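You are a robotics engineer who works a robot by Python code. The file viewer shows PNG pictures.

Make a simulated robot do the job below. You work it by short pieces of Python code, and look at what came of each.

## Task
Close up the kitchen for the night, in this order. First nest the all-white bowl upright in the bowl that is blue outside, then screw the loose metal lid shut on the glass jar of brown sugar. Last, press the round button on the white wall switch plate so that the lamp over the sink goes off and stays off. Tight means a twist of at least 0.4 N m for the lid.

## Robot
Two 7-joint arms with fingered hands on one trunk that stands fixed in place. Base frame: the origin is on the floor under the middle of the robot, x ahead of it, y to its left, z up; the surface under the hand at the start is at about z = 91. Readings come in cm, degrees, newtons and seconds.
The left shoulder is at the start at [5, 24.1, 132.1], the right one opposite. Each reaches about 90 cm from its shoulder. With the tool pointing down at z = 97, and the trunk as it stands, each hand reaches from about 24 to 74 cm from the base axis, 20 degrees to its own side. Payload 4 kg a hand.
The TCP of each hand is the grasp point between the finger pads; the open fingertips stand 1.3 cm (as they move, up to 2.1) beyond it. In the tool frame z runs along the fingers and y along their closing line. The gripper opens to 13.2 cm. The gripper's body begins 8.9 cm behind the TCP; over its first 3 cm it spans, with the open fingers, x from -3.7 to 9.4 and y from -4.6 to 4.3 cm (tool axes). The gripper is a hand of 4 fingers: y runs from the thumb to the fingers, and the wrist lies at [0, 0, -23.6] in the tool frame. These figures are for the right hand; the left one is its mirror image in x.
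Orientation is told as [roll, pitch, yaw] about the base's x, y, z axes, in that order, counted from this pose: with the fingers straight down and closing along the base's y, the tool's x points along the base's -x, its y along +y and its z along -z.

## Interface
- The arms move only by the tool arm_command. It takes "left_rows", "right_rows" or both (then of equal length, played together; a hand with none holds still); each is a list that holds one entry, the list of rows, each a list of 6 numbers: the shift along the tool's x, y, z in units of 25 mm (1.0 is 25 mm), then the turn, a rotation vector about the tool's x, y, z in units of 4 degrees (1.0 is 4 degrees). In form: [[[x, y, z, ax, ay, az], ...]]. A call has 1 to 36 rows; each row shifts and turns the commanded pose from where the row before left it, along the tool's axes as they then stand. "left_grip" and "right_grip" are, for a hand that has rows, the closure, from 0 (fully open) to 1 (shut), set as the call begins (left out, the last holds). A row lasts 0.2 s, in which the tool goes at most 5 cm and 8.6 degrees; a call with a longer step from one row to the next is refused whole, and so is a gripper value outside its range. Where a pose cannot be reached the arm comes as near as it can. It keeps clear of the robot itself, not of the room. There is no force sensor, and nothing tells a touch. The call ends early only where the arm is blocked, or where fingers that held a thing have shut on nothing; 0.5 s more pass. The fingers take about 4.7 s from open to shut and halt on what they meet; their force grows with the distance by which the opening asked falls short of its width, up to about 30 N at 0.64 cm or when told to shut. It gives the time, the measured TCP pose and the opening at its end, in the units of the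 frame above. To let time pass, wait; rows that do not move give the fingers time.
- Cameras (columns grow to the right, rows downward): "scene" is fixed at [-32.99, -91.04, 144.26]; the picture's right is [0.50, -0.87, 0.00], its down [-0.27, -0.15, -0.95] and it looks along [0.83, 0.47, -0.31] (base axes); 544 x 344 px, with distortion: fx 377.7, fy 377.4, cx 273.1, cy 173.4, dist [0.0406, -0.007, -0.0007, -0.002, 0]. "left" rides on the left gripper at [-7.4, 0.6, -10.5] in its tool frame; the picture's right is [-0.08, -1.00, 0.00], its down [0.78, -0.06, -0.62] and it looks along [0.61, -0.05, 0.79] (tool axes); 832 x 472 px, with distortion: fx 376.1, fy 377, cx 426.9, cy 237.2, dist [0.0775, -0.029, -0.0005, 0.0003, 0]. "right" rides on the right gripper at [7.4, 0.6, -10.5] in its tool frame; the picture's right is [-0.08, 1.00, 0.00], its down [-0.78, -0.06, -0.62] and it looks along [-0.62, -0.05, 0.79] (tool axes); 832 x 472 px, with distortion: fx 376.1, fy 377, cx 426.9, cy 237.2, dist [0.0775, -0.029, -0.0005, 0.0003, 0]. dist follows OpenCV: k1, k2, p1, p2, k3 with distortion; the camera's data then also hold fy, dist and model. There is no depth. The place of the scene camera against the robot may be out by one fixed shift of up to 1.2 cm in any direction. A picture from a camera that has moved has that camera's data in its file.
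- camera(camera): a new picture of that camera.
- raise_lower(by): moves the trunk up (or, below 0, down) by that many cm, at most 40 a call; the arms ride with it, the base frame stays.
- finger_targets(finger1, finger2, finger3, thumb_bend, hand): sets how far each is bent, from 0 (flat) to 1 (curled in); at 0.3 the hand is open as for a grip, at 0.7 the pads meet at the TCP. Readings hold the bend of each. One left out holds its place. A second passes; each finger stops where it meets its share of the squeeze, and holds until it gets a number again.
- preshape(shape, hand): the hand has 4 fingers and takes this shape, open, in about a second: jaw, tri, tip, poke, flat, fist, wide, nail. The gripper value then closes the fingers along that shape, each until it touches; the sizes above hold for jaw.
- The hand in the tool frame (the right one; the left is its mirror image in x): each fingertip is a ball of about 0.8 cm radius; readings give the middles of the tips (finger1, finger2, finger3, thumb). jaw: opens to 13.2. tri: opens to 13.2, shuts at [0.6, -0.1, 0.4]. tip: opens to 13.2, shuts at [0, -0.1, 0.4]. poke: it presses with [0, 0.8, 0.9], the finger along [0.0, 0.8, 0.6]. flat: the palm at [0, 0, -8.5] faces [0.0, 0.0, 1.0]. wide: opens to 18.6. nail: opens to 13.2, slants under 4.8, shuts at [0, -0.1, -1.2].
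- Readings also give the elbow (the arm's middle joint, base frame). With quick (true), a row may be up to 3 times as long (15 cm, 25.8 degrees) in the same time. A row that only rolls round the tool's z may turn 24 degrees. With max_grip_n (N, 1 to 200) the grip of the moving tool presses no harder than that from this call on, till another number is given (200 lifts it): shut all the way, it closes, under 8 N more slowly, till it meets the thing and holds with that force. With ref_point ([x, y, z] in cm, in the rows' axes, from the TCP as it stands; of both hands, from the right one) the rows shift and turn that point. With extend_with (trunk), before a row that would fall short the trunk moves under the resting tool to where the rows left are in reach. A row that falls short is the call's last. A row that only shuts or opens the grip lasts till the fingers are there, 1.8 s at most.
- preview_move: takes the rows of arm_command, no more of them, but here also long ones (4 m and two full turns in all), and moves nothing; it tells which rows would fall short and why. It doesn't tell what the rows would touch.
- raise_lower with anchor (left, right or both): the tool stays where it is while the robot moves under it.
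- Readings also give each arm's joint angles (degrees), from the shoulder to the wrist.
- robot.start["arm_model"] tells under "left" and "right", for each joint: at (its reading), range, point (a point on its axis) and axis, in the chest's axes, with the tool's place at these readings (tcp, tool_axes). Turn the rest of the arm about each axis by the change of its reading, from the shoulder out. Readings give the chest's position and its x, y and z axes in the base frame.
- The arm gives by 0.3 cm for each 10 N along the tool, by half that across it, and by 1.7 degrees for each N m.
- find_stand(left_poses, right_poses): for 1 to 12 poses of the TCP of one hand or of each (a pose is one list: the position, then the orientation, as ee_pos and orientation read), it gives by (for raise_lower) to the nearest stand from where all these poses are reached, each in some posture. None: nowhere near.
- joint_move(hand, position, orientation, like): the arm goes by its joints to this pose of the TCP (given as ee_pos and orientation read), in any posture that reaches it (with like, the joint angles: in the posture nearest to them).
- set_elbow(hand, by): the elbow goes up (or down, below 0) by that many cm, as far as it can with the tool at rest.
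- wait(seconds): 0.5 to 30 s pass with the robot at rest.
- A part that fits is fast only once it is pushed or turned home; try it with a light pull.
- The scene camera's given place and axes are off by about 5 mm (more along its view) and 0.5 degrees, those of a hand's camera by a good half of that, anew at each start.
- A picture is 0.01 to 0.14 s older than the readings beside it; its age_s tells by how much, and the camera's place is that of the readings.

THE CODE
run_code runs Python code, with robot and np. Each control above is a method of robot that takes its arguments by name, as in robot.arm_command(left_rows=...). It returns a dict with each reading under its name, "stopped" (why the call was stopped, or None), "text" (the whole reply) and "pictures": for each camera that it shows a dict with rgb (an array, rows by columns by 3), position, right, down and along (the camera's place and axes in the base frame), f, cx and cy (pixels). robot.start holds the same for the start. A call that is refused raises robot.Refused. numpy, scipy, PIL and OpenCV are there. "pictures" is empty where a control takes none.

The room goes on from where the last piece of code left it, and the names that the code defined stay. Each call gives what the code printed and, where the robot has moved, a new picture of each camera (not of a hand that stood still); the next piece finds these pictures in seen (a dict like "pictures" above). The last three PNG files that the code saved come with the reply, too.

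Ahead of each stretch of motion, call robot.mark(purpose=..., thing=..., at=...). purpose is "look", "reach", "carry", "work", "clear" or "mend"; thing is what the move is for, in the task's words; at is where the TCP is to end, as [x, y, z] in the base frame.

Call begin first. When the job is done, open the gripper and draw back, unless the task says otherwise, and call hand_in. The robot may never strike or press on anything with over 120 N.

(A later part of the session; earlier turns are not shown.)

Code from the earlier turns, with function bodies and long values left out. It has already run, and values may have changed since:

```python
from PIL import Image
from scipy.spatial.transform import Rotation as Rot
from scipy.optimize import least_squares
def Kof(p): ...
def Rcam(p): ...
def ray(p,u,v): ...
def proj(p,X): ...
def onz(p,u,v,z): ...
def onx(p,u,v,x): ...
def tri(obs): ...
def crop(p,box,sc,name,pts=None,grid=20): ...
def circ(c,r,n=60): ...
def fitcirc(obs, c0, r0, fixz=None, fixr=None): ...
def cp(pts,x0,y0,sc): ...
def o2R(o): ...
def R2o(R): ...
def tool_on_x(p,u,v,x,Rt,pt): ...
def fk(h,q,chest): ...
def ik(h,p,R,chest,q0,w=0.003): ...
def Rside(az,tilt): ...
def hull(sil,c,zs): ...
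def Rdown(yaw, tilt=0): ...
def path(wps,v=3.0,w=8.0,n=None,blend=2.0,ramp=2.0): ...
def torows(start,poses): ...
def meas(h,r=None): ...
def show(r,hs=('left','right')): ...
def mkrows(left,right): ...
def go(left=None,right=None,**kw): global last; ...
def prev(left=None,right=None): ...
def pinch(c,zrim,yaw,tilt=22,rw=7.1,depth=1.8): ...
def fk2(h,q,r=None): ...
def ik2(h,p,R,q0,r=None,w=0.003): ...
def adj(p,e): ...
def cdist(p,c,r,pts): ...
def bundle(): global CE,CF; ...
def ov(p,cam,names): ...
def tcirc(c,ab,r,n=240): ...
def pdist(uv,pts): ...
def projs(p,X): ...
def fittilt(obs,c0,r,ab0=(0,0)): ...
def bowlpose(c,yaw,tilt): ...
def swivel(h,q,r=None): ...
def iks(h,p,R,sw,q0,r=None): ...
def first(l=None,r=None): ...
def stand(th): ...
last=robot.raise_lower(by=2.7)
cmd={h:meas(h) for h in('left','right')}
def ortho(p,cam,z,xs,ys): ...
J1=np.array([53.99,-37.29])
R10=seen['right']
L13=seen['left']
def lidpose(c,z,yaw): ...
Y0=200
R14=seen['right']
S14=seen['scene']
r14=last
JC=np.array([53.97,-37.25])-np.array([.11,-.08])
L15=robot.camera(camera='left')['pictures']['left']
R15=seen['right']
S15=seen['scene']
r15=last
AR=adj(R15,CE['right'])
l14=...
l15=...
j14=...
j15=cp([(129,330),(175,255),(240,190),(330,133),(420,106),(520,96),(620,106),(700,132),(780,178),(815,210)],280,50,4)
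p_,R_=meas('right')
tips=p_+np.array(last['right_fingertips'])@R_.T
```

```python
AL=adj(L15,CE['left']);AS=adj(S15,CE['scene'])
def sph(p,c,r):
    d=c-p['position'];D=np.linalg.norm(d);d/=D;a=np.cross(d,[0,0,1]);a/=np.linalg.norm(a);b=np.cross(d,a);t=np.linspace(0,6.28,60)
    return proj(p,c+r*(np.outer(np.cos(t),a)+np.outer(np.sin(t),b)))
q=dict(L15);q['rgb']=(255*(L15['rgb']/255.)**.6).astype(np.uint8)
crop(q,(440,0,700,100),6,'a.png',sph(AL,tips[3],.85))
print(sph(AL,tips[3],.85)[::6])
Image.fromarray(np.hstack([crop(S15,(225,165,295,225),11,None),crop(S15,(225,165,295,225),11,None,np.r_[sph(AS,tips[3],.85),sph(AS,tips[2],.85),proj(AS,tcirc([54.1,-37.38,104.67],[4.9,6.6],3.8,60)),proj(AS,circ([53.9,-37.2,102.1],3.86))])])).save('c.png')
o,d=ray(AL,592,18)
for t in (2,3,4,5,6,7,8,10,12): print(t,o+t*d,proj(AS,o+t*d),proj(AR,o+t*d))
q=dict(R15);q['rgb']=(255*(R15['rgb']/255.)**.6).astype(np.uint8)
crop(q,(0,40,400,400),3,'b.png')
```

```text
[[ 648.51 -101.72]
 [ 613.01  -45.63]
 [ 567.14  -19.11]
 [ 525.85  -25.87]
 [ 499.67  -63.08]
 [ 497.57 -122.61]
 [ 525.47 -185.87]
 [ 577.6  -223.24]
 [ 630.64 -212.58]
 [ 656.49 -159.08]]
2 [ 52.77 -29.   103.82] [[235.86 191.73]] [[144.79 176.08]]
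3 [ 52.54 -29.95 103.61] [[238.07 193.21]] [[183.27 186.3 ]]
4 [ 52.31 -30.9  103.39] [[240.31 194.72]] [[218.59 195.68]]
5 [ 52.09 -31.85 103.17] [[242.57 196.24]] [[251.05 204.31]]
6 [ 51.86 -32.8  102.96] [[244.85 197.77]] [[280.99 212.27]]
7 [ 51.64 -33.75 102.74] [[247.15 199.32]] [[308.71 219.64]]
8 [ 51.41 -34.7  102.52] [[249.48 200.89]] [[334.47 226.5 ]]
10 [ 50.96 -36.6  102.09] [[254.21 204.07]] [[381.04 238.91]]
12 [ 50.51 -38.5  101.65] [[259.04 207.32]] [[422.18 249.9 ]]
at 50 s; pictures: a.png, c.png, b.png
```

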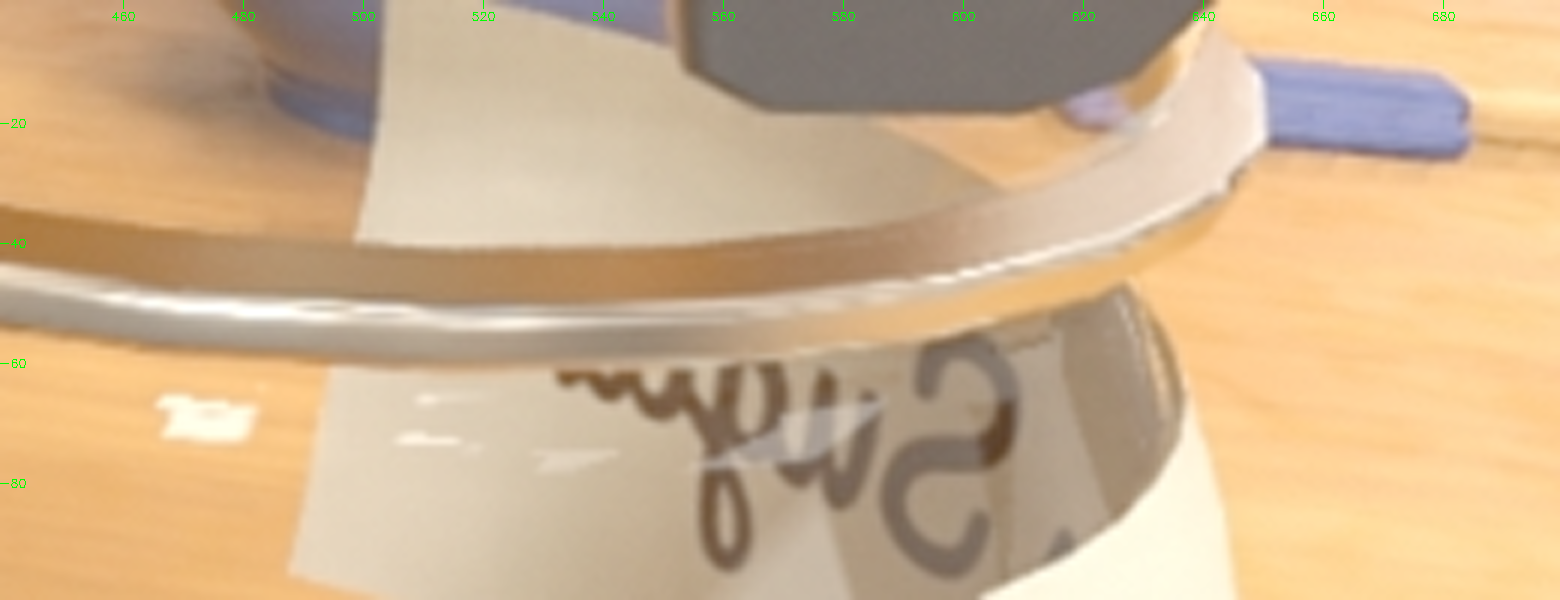

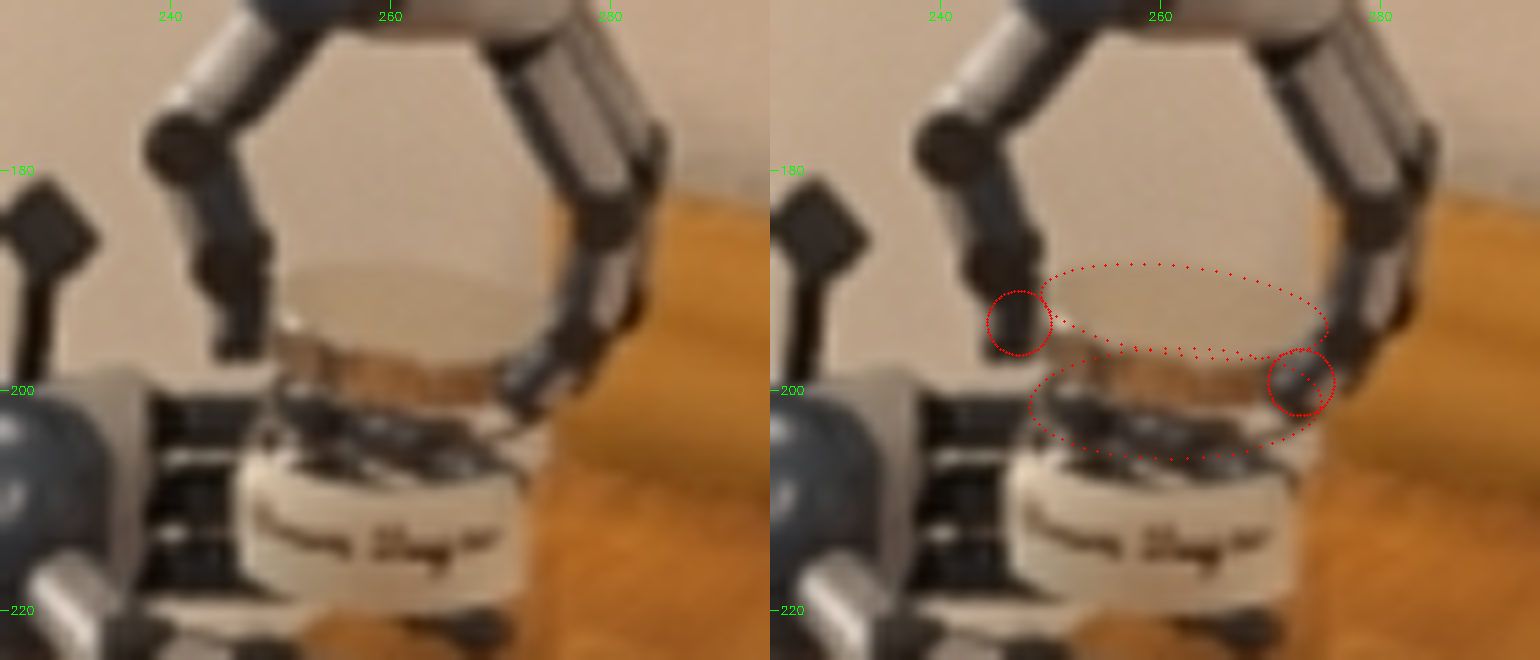

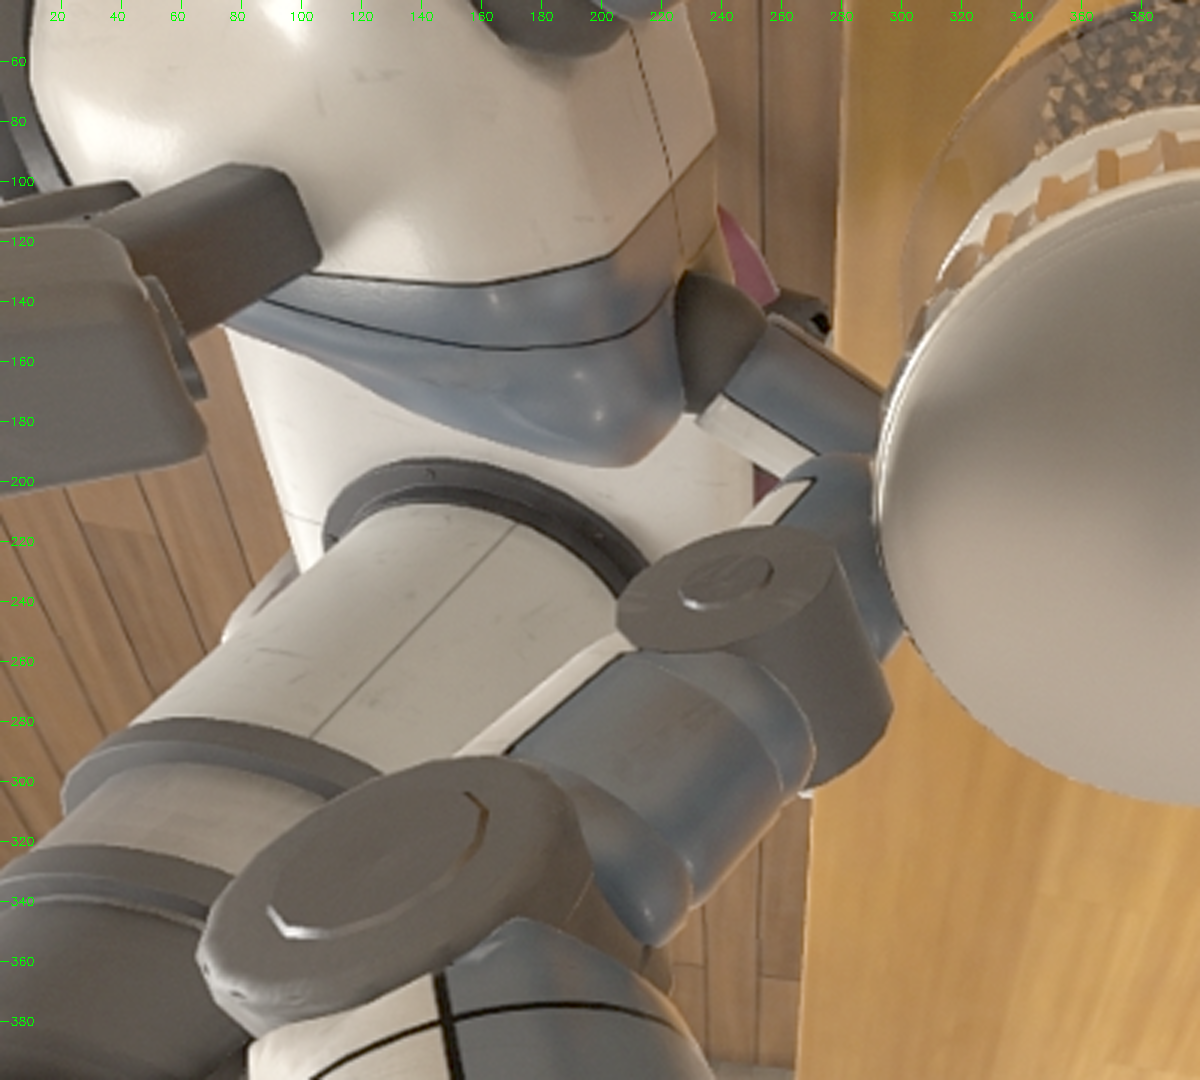

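```python
robot.mark(purpose='mend',thing='loose metal lid',at=[53.9,-37.3,104.7])
JC=JC+np.array([-.08,.1])
r=go(right=path([cmd['right'],lidpose(JC,104.5,Y0)],v=0.45))
L16=robot.camera(camera='left')['pictures']['left'];crop(L16,(250,0,700,160),3,'b.png')
```

```text
t 51.4 stopped None chest [7.76, -0.02, 114.94]
right [ 54.   -37.31 104.68] [-0.1, 0.3, -160.0] w 6.33 err [ 0.15 -0.05  0.18] [ 0.2  -0.25  0.  ] 
   q [155.7, -11.5, -35.7, 97.6, -147.6, 61.8, -152.5] elbow [31.09, -19.18, 140.98] 
   tips [[2.28, 3.49, 0.51], [0.03, 4.1, 0.55], [-2.29, 3.41, 0.46], [-0.01, -4.56, 0.23]] [0.54, 0.5, 0.54, 0.5]
at 51 s; pictures: scene, right, b.png
```

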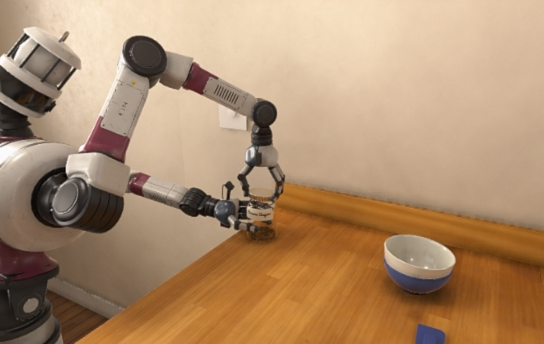

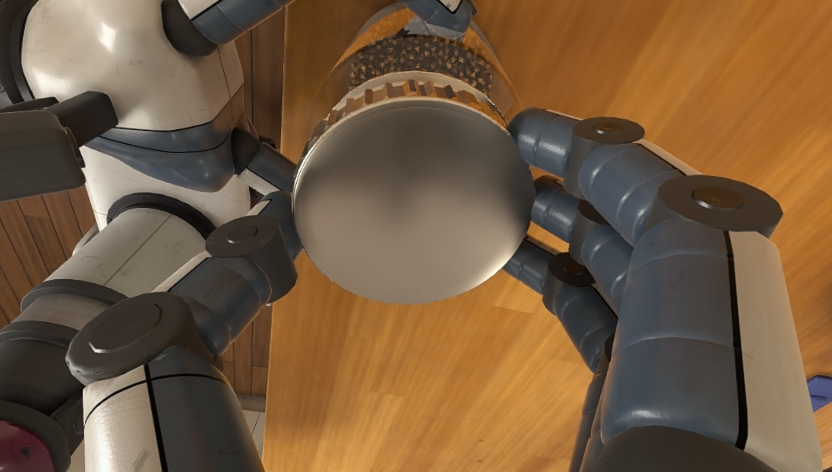

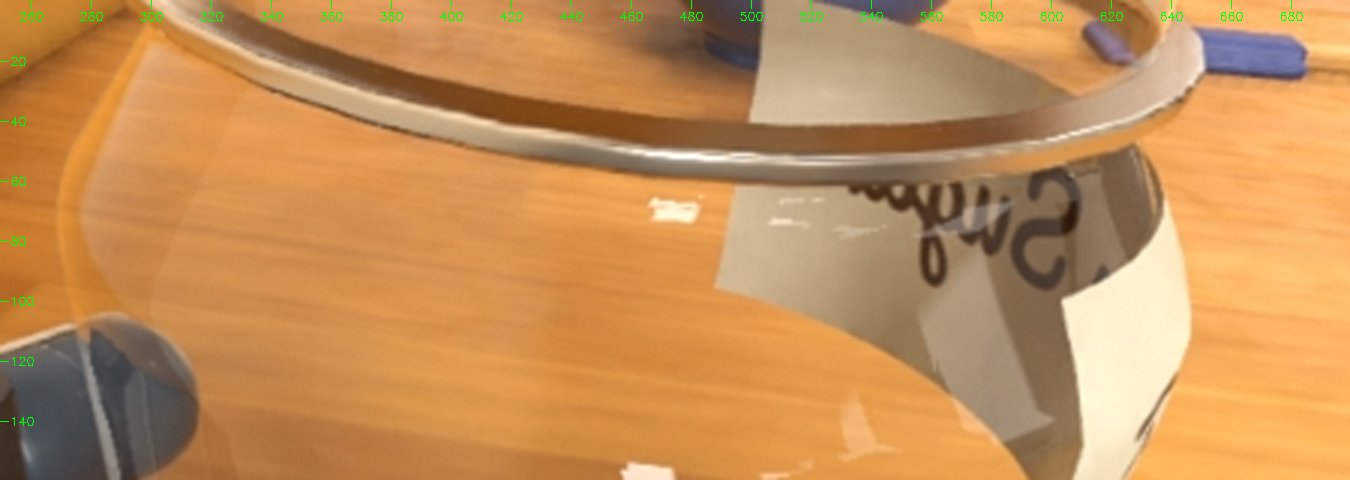

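```python
R16=seen['right'];S16=seen['scene'];r16=last
AR=adj(R16,CE['right'])
crop(R16,(280,50,550,320),4,'a.png',np.r_[proj(AR,circ([53.97,-37.25,102.08],3.86,90))])
Image.fromarray(np.hstack([crop(S15,(225,165,295,225),11,None),crop(S16,(225,165,295,225),11,None)])).save('c.png')
```

```text
at 51 s; pictures: a.png, c.png
```

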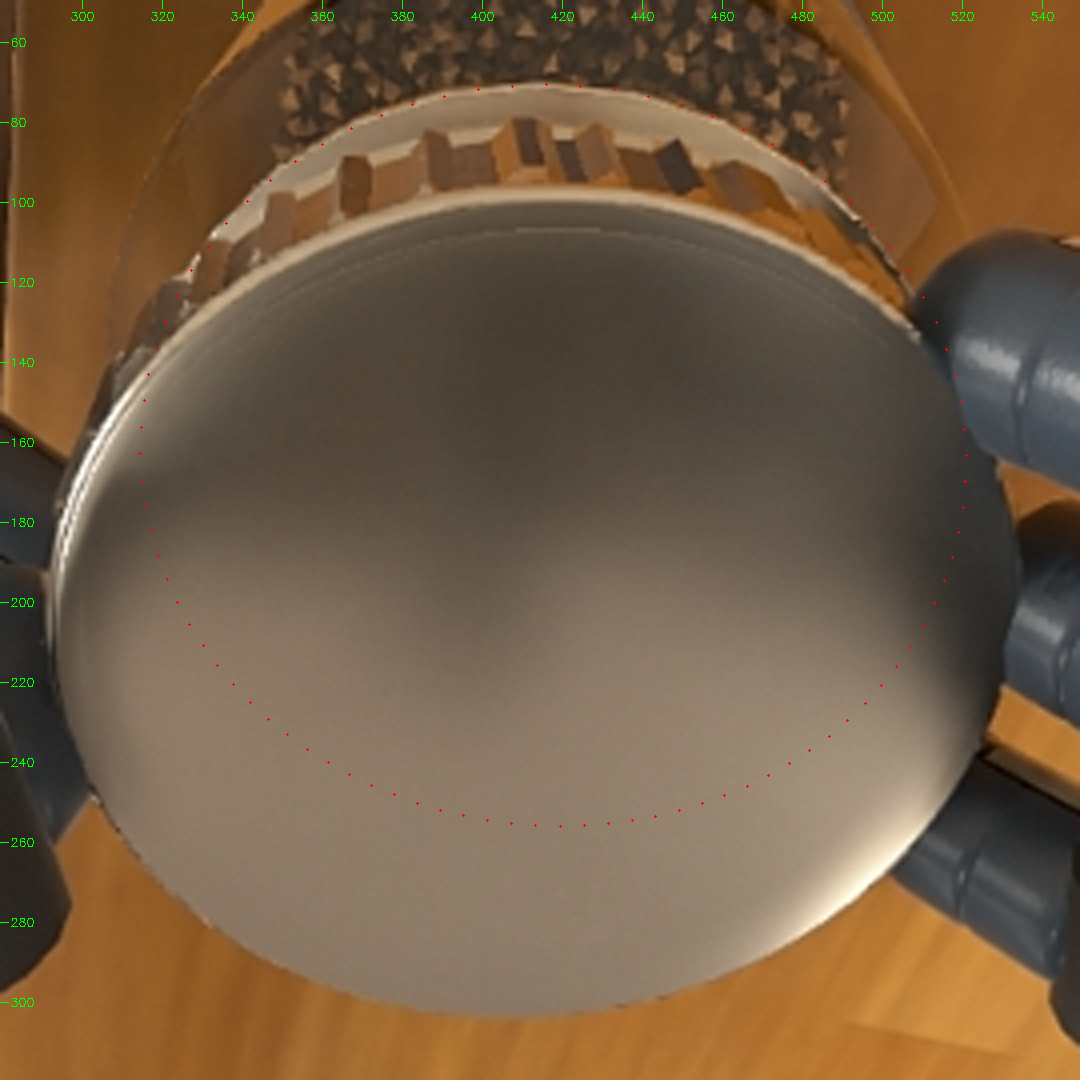

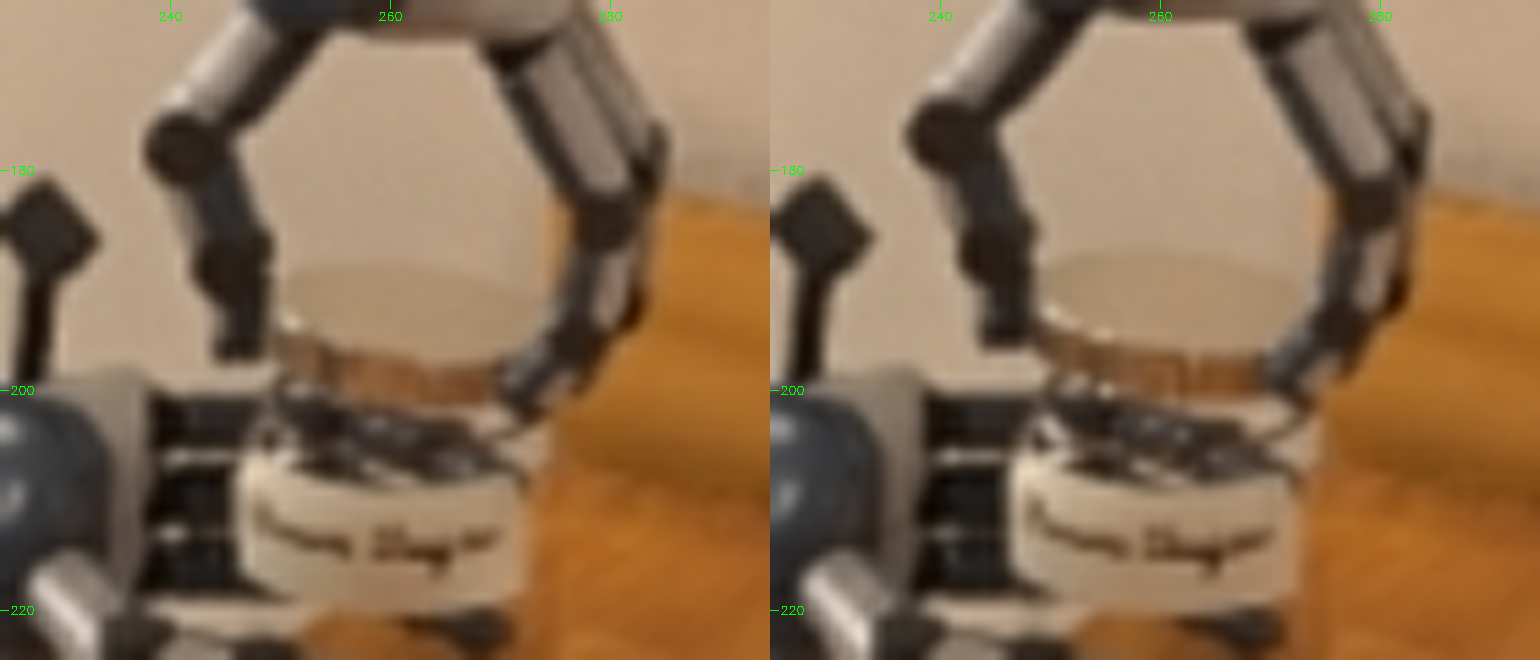

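```python
l16=cp([(45,610),(62,495),(112,400),(190,315),(290,245),(410,198),(540,182),(650,192),(760,226),(850,278),(910,328),(1018,580),(1001,695),(962,785),(885,877),(780,952),(650,1003),(520,1019),(380,1004),(250,955),(150,872),(97,802)],280,50,4)
c,n=fittilt([('right',R16,l16)],[54,-37.3,104.7],3.8);p_,R_=meas('right');print('  tool',R_.T@(c-p_),np.degrees(R_.T@n)[:2], 'bottom',c-1.4*n)
# older side views of the lid on the counter
crop(L13,(690,200,832,400),6,'a.png')
```

```text
centre [ 54.14 -37.2  104.93] tilt [4.5  4.15] 6.1 rms 0.30421249654797283
  tool [ 0.17 -0.06 -0.25] [2.66 5.53] bottom [ 54.04 -37.09 103.54]
at 51 s; pictures: a.png
```

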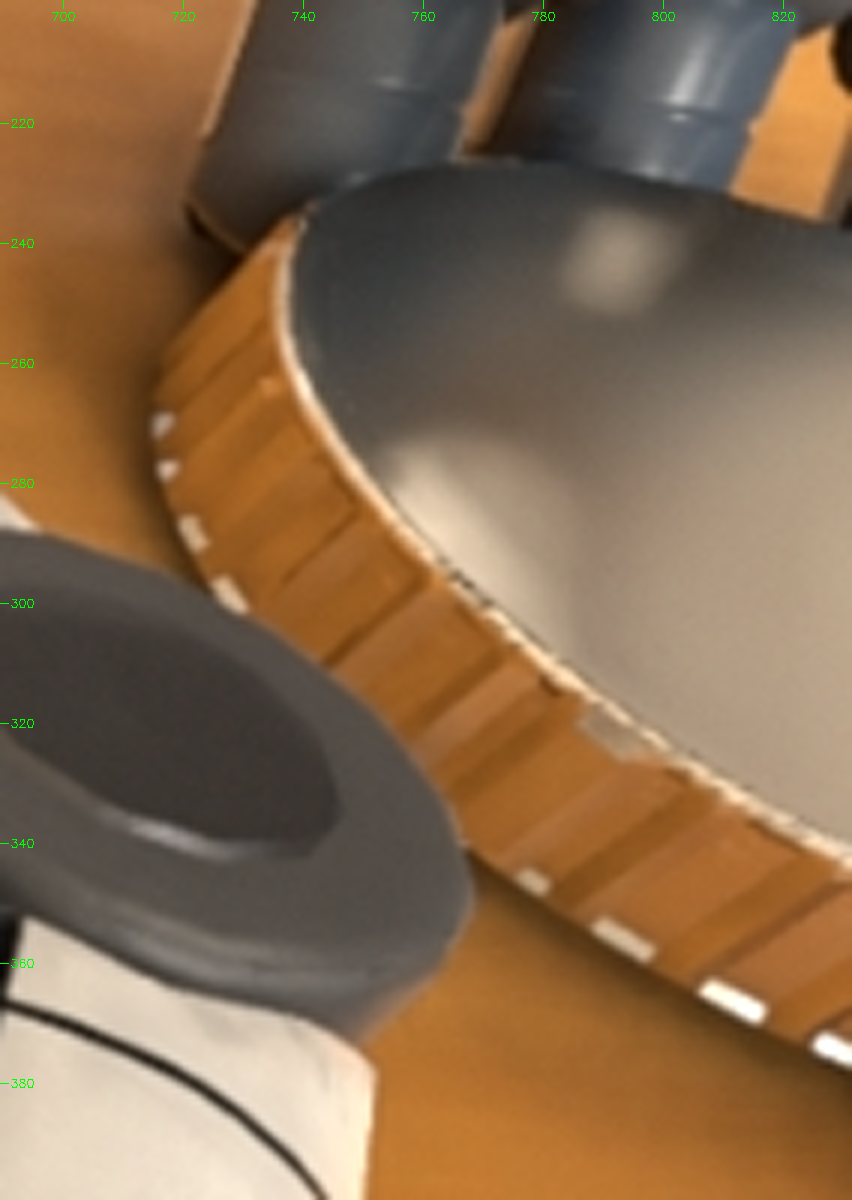

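```python
def mklid(ct,ntdeg):
    nt=np.array([np.sin(np.radians(ntdeg[0])),np.sin(np.radians(ntdeg[1])),-1.]);nt/=np.linalg.norm(nt)
    ax=np.cross(nt,[0,0,-1.]);Q=Rot.from_rotvec(ax).as_matrix()
    def f(z,yaw):
        R=Rdown(yaw)@Q;return np.array([*JA,z])-R@np.array(ct)-OFF,R
    return f
JA=np.array([53.96,-37.22]);OFF=np.array([.13,-.06,.22])
lp=mklid([0.1,-0.08,-0.25],(1.5,5.2))
def turn(lp,z0,z1,y0,y1,w=8.0,ramp=2):
    N=int(np.ceil(abs(y1-y0)/w+ramp));k=np.arange(N)+.5;sp=np.minimum(1,np.minimum(k,N-k)/ramp);u=np.cumsum(sp)/sp.sum()
    return [lp(z0+(z1-z0)*a,y0+(y1-y0)*a) for a in u]
ps=path([cmd['right'],lp(104.75,Y0)],n=3,ramp=1)+turn(lp,104.75,104.63,Y0,Y0-100)
pv=first(None,ps);print(len(ps),pv,ps[2][0],R2o(ps[2][1]))
robot.mark(purpose='work',thing='loose metal lid',at=[float(x) for x in ps[-1][0]])
if 'every row is in reach' in pv: r=go(right=ps)
show(last,['left'])
L17=robot.camera(camera='left')['pictures']['left'];Image.fromarray(L17['rgb']).save('b.png')
```

```text
18 every row is in reach
right  [ 53.78 -37.29 104.29] [   5.17    1.49 -159.93]
t 55.3 stopped None chest [7.75, 0.01, 114.81]
right [ 53.93 -37.12 104.17] [5.0, 1.4, 99.9] w 6.33 err [ 0.22 -0.03  0.  ] [ 0.12 -0.15 -0.16] 
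   q [149.3, -17.3, -42.4, 94.3, -143.8, 68.7, -54.0] elbow [33.68, -15.99, 138.03] 
   tips [[2.28, 3.49, 0.51], [0.03, 4.1, 0.55], [-2.29, 3.41, 0.46], [-0.01, -4.56, 0.23]] [0.54, 0.5, 0.54, 0.5]
t 55.3 stopped None chest [7.75, 0.01, 114.81]
left [ 54.15 -36.98  95.76] [0.4, -83.6, -82.2] w 7.7 err [ 0.08 -0.   -0.17] [0.4  0.01 0.2 ] 
   q [85.1, -8.5, 81.8, 68.1, -134.4, 5.4, 121.5] elbow [41.71, 16.1, 105.16] 
   tips [[-2.39, 4.61, 0.49], [0.04, 4.57, 0.44], [2.3, 4.57, 0.46], [-0.04, -5.19, 0.3]] [0.47, 0.47, 0.47, 0.46]
at 55 s; pictures: scene, right, b.png
```

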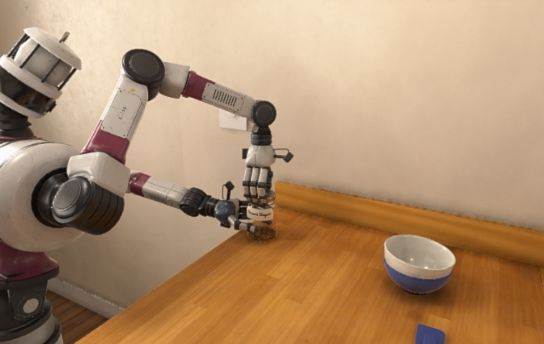

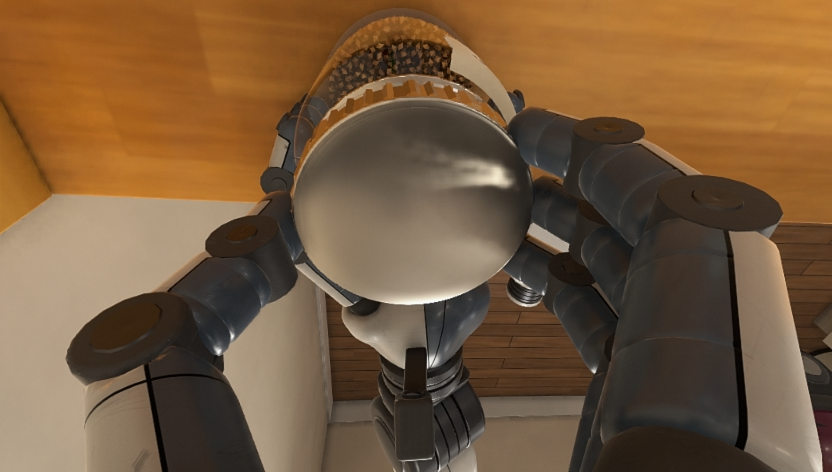

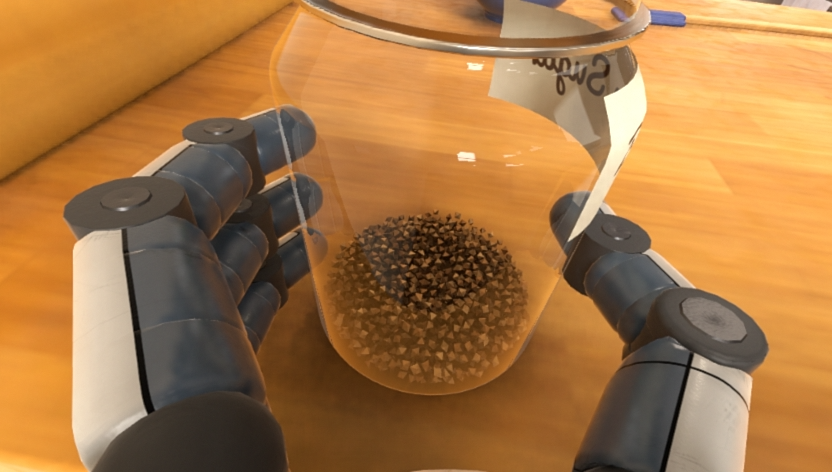

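```python
R17=seen['right'];S17=seen['scene'];r17=last
ps=turn(lp,104.63,104.05,Y0-100,Y0-180)
pv=first(None,ps);print(len(ps),pv)
robot.mark(purpose='work',thing='loose metal lid',at=[float(x) for x in ps[-1][0]])
if 'every row is in reach' in pv: r=go(right=ps)
show(last,['left'])
L18=robot.camera(camera='left')['pictures']['left'];Image.fromarray(L18['rgb']).save('b.png')
```

```text
12 every row is in reach
right 
t 57.9 stopped None chest [7.65, 0.08, 114.96]
right [ 54.05 -37.   103.82] [5.6, 1.6, 20.2] w 6.33 err [0.17 0.03 0.23] [0.37 0.25 0.12] 
   q [145.6, -16.2, -48.0, 93.3, -134.7, 74.4, 18.2] elbow [34.75, -16.53, 136.78] 
   tips [[2.28, 3.49, 0.51], [0.03, 4.1, 0.55], [-2.29, 3.41, 0.46], [0.02, -4.48, 0.27]] [0.54, 0.5, 0.54, 0.5]
t 57.9 stopped None chest [7.65, 0.08, 114.96]
left [ 54.16 -37.02  95.74] [1.9, -83.8, -83.8] w 7.7 err [ 0.09 -0.04 -0.19] [ 0.22 -0.18  0.09] 
   q [85.0, -8.8, 81.4, 67.6, -134.4, 6.0, 121.6] elbow [41.84, 16.23, 105.0] 
   tips [[-2.39, 4.61, 0.49], [0.04, 4.57, 0.44], [2.3, 4.57, 0.46], [-0.04, -5.19, 0.3]] [0.47, 0.47, 0.47, 0.46]
at 58 s; pictures: scene, right, b.png
```

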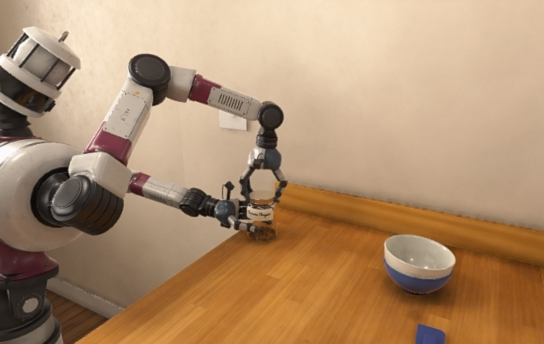

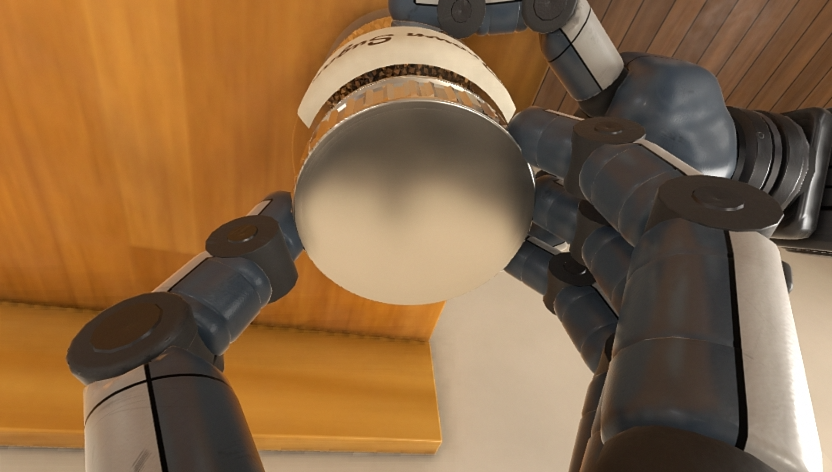

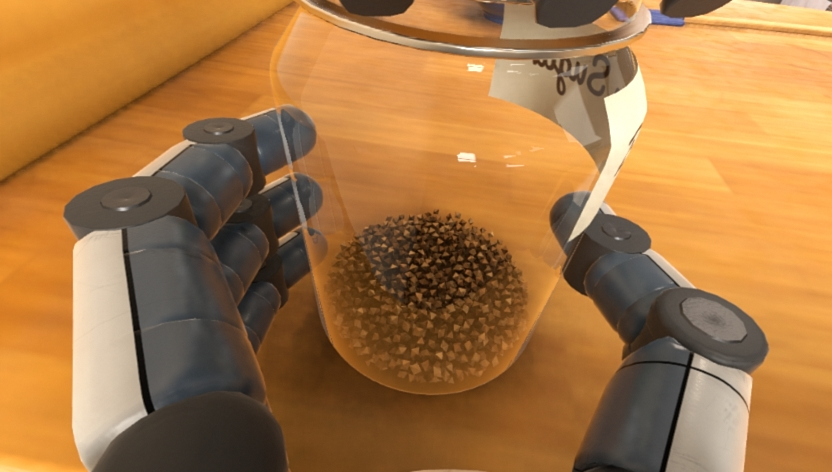

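```python
R18=seen['right'];S18=seen['scene'];r18=last
print(first(None,turn(lp,104.05,103.5,Y0-180,Y0-335)))
ps=turn(lp,104.05,103.72,Y0-180,Y0-280)
pv=first(None,ps);print(len(ps),pv)
robot.mark(purpose='work',thing='loose metal lid',at=[float(x) for x in ps[-1][0]])
if 'every row is in reach' in pv: r=go(right=ps)
show(last,['left'])
L19=robot.camera(camera='left')['pictures']['left']
Image.fromarray(np.vstack([crop(L18,(270,0,690,110),3,None),crop(L19,(270,0,690,110),3,None)])).save('b.png')
```

```text
every row is in reach
right 
15 every row is in reach
right 
t 61.2 stopped None chest [7.61, 0.05, 114.96]
right [ 53.97 -37.31 103.77] [5.7, 1.5, -80.0] w 6.33 err [ 0.02 -0.08  0.51] [ 0.1  -0.52 -0.08] 
   q [151.9, -16.5, -43.8, 102.2, -131.9, 62.2, 114.6] elbow [32.23, -16.38, 139.48] 
   tips [[2.28, 3.49, 0.51], [0.03, 4.1, 0.55], [-2.29, 3.41, 0.46], [0.02, -4.48, 0.27]] [0.54, 0.5, 0.54, 0.5]
t 61.2 stopped None chest [7.61, 0.05, 114.96]
left [ 54.04 -37.05  95.74] [1.1, -83.8, -83.1] w 7.7 err [-0.03 -0.07 -0.19] [ 0.21 -0.09 -0.01] 
   q [85.0, -8.8, 81.4, 67.6, -134.3, 6.0, 121.6] elbow [41.84, 16.23, 105.0] 
   tips [[-2.39, 4.61, 0.49], [0.04, 4.57, 0.44], [2.3, 4.57, 0.46], [-0.04, -5.19, 0.3]] [0.47, 0.47, 0.47, 0.46]
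at 61 s; pictures: scene, right, b.png
```

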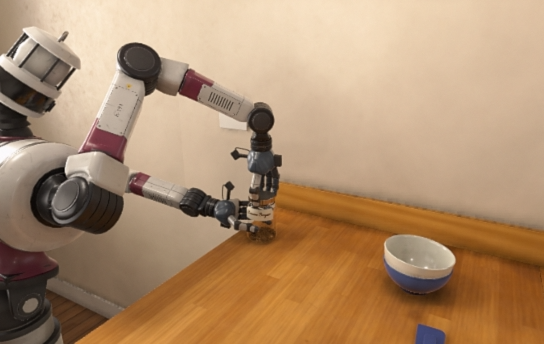

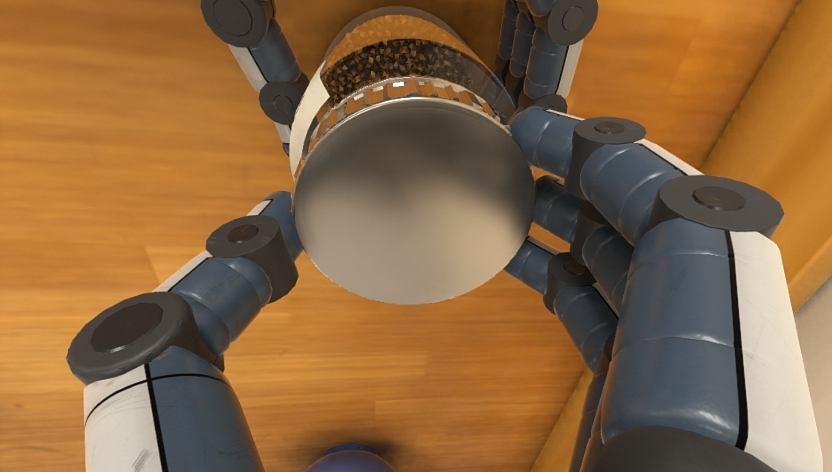

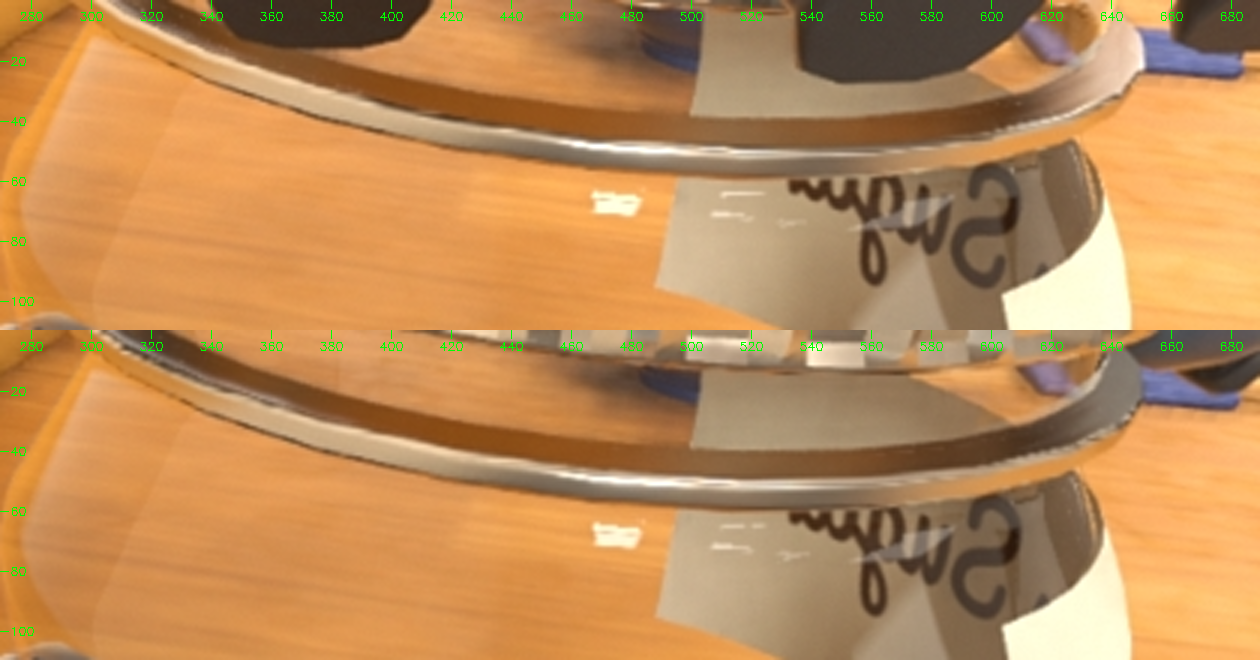

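```python
R19=seen['right'];S19=seen['scene'];r19=last
ps=turn(lp,103.72,103.85,Y0-280,Y0-330)
pv=first(None,ps);print(len(ps),pv)
robot.mark(purpose='work',thing='loose metal lid',at=[float(x) for x in ps[-1][0]])
if 'every row is in reach' in pv: r=go(right=ps)
show(last,['left'])
L20=robot.camera(camera='left')['pictures']['left']
Image.fromarray(np.vstack([crop(L19,(270,0,690,110),3,None),crop(L20,(270,0,690,110),3,None)])).save('b.png')
```

```text
9 every row is in reach
right 
t 63.3 stopped None chest [7.65, -0.09, 114.82]
right [ 54.   -37.39 103.67] [5.4, 1.5, -129.8] w 6.33 err [ 0.15 -0.09  0.28] [-0.14 -0.18  0.13] 
   q [154.6, -16.7, -39.4, 103.4, -138.3, 56.5, 169.9] elbow [31.28, -16.12, 140.25] 
   tips [[2.28, 3.49, 0.51], [0.03, 4.1, 0.55], [-2.29, 3.41, 0.46], [0.02, -4.48, 0.27]] [0.54, 0.5, 0.54, 0.5]
t 63.3 stopped None chest [7.65, -0.09, 114.82]
left [ 54.06 -37.08  95.84] [0.8, -83.7, -82.7] w 7.7 err [-0.01 -0.1  -0.09] [ 0.31 -0.05  0.1 ] 
   q [85.2, -8.7, 81.3, 67.7, -134.2, 6.0, 121.8] elbow [42.02, 15.85, 105.27] 
   tips [[-2.39, 4.61, 0.49], [0.04, 4.57, 0.44], [2.3, 4.57, 0.46], [-0.04, -5.19, 0.3]] [0.47, 0.47, 0.47, 0.46]
at 63 s; pictures: scene, right, b.png
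```

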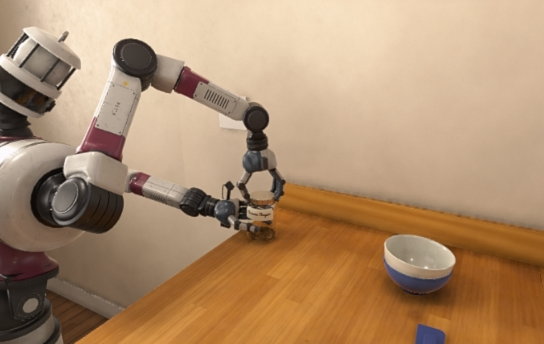

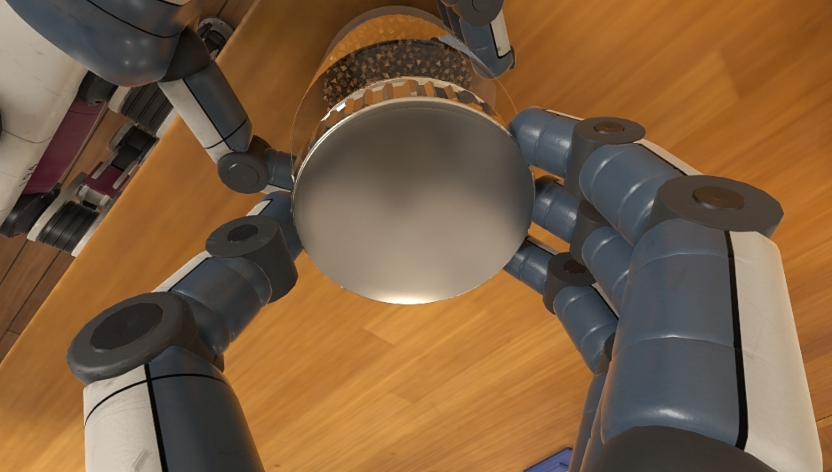

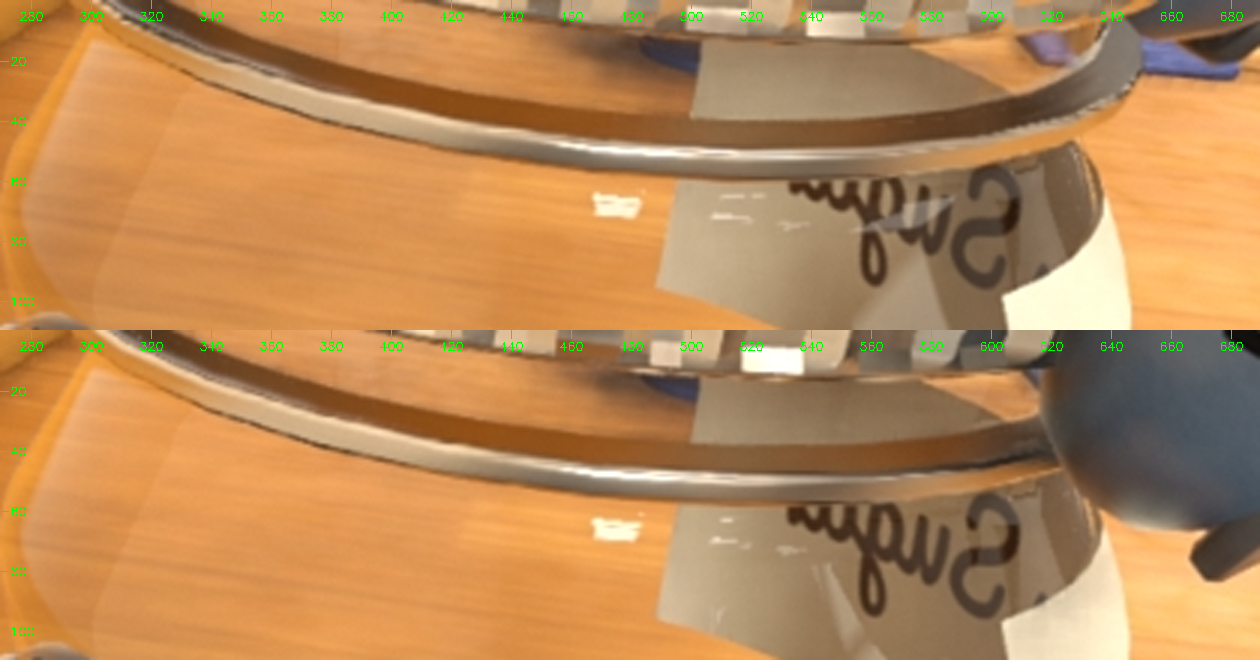

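```python
R20=seen['right'];r20=last
robot.mark(purpose='reach',thing='loose metal lid',at=[53.96,-37.22,103.8])
r=go(right=[cmd['right']],right_grip=0.315)
pc=np.array([*JA,103.85])-np.array([.15,-.04,.12])
def roll(p,y0,y1,w=22,ramp=2):
    N=int(np.ceil(abs(y1-y0)/w+ramp));k=np.arange(N)+.5;sp=np.minimum(1,np.minimum(k,N-k)/ramp);u=np.cumsum(sp)/sp.sum()
    return [(p,Rdown(y0+(y1-y0)*a)) for a in u]
_tr=torows
def torows(start,poses): return [[0.0 if abs(x)<1e-7 else x for x in row] for row in _tr(start,poses)]
ps=path([cmd['right'],(pc,Rdown(-122))],n=2,ramp=1)+roll(pc,-122,200)
pv=first(None,ps);print(len(ps),pv)
if 'every row is in reach' in pv: r=go(right=ps)
L21=robot.camera(camera='left')['pictures']['left']
Image.fromarray(np.vstack([crop(L20,(270,0,690,110),3,None),crop(L21,(270,0,690,110),3,None)])).save('b.png')
```

```text
t 64.8 stopped None chest [7.74, 0.03, 114.83]
right [ 53.99 -37.52 103.35] [5.1, 1.5, -129.7] w 9.04 err [ 0.14 -0.22 -0.04] [0.05 0.05 0.23] 
   q [154.3, -16.6, -39.4, 103.4, -138.2, 56.4, 169.8] elbow [31.47, -16.31, 140.35] 
   tips [[2.34, 5.33, 0.54], [-0.02, 5.28, 0.51], [-2.26, 5.24, 0.53], [0.03, -5.47, 0.45]] [0.42, 0.43, 0.43, 0.42]
19 every row is in reach
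right 
t 69.1 stopped None chest [7.75, 0.03, 114.81]
right [ 53.86 -37.31 103.83] [-0.2, 0.1, -160.1] w 9.04 err [ 0.05 -0.13  0.1 ] [ 0.22 -0.03 -0.1 ] 
   q [156.7, -8.8, -32.3, 98.0, -151.6, 59.3, -149.5] elbow [31.22, -20.35, 141.5] 
   tips [[2.34, 5.33, 0.54], [-0.02, 5.28, 0.51], [-2.26, 5.24, 0.53], [0.03, -5.47, 0.45]] [0.42, 0.43, 0.43, 0.42]
at 69 s; pictures: scene, right, b.png
```

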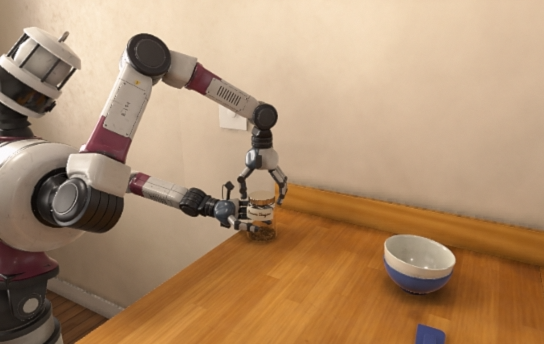

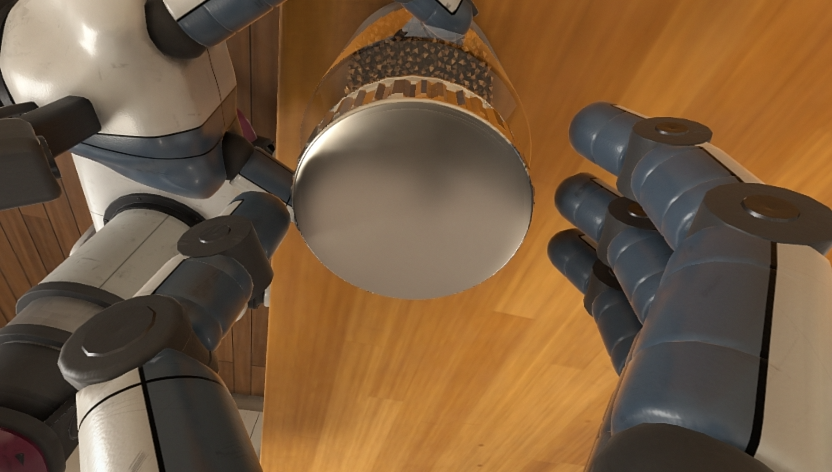

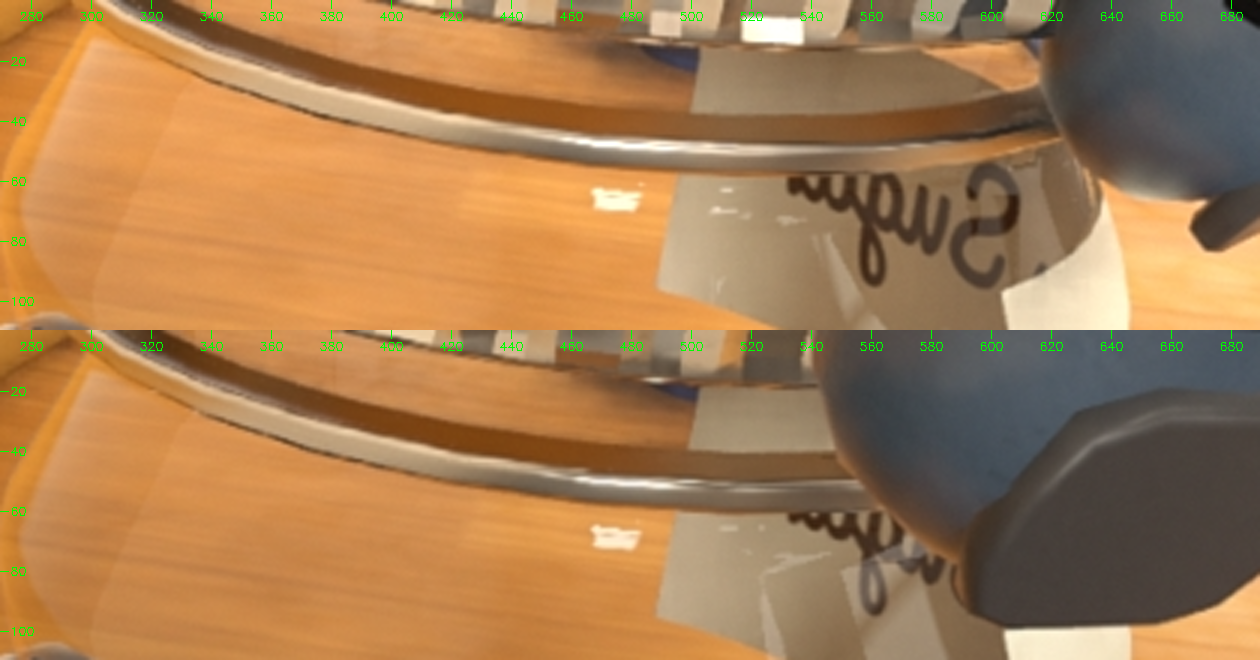

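```python
R21=seen['right'];r21=last
robot.mark(purpose='work',thing='loose metal lid',at=[53.96,-37.22,103.5])
r=go(right=[cmd['right']],right_grip=1.0,max_grip_n=25)
R22=robot.camera(camera='right')['pictures']['right']
OFF=np.array([.13,-.06,.1]);lp=mklid([0,-0.17,0],(0,0));print(lp(103.8,200)[0],cmd['right'][0])
ps=turn(lp,103.8,103.55,200,50)
pv=first(None,ps);print(len(ps),pv)
if 'every row is in reach' in pv: r=go(right=ps)
show(last,['left'])
L23=robot.camera(camera='left')['pictures']['left'];R23=robot.camera(camera='right')['pictures']['right']
Image.fromarray(np.vstack([crop(L21,(270,0,690,110),3,None),crop(L23,(270,0,690,110),3,None)])).save('b.png')
Image.fromarray(np.vstack([crop(R22,(290,60,540,150),5,None),crop(R23,(290,60,540,150),5,None)])).save('c.png')
```

```text
t 71.2 stopped None chest [7.76, 0.04, 114.8]
right [ 53.89 -37.38 103.76] [-0.1, 0.1, -160.1] w 6.49 err [ 0.08 -0.2   0.03] [ 0.13 -0.06 -0.1 ] 
   q [156.8, -8.9, -32.2, 98.1, -151.6, 59.1, -149.5] elbow [30.7, -20.28, 141.75] 
   tips [[2.34, 3.56, 0.49], [0.05, 4.22, 0.47], [-2.19, 3.36, 0.57], [-0.1, -4.65, 0.31]] [0.53, 0.49, 0.54, 0.49]
[ 53.89 -37.32 103.7 ] [ 53.81 -37.18 103.73]
21 every row is in reach
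right 
t 75.9 stopped None chest [7.64, 0.13, 114.75]
right [ 53.25 -37.3  103.98] [1.0, -0.3, 51.1] w 3.35 err [-0.45 -0.25  0.53] [0.87 0.58 1.1 ] 
   q [151.4, -15.9, -42.5, 98.5, -139.7, 65.7, -10.3] elbow [32.72, -16.71, 139.13] 
   tips [[2.32, 0.93, 0.07], [0.01, 1.71, 0.32], [-2.28, 3.85, 0.64], [-0.03, -1.83, 0.03]] [0.71, 0.65, 0.51, 0.61]
t 75.9 stopped None chest [7.64, 0.13, 114.75]
left [ 54.55 -36.3   96.24] [-17.7, -84.2, -64.5] w 7.72 err [0.48 0.68 0.31] [-0.71  1.68 -0.11] 
   q [86.4, -8.0, 80.1, 67.6, -132.9, 8.2, 123.7] elbow [42.5, 16.53, 105.45] 
   tips [[-2.36, 5.19, 0.39], [0.05, 5.04, 0.46], [2.23, 4.82, 0.66], [0.0, -4.82, 0.2]] [0.44, 0.45, 0.46, 0.5]
at 76 s; pictures: scene, right, left, b.png, c.png
```

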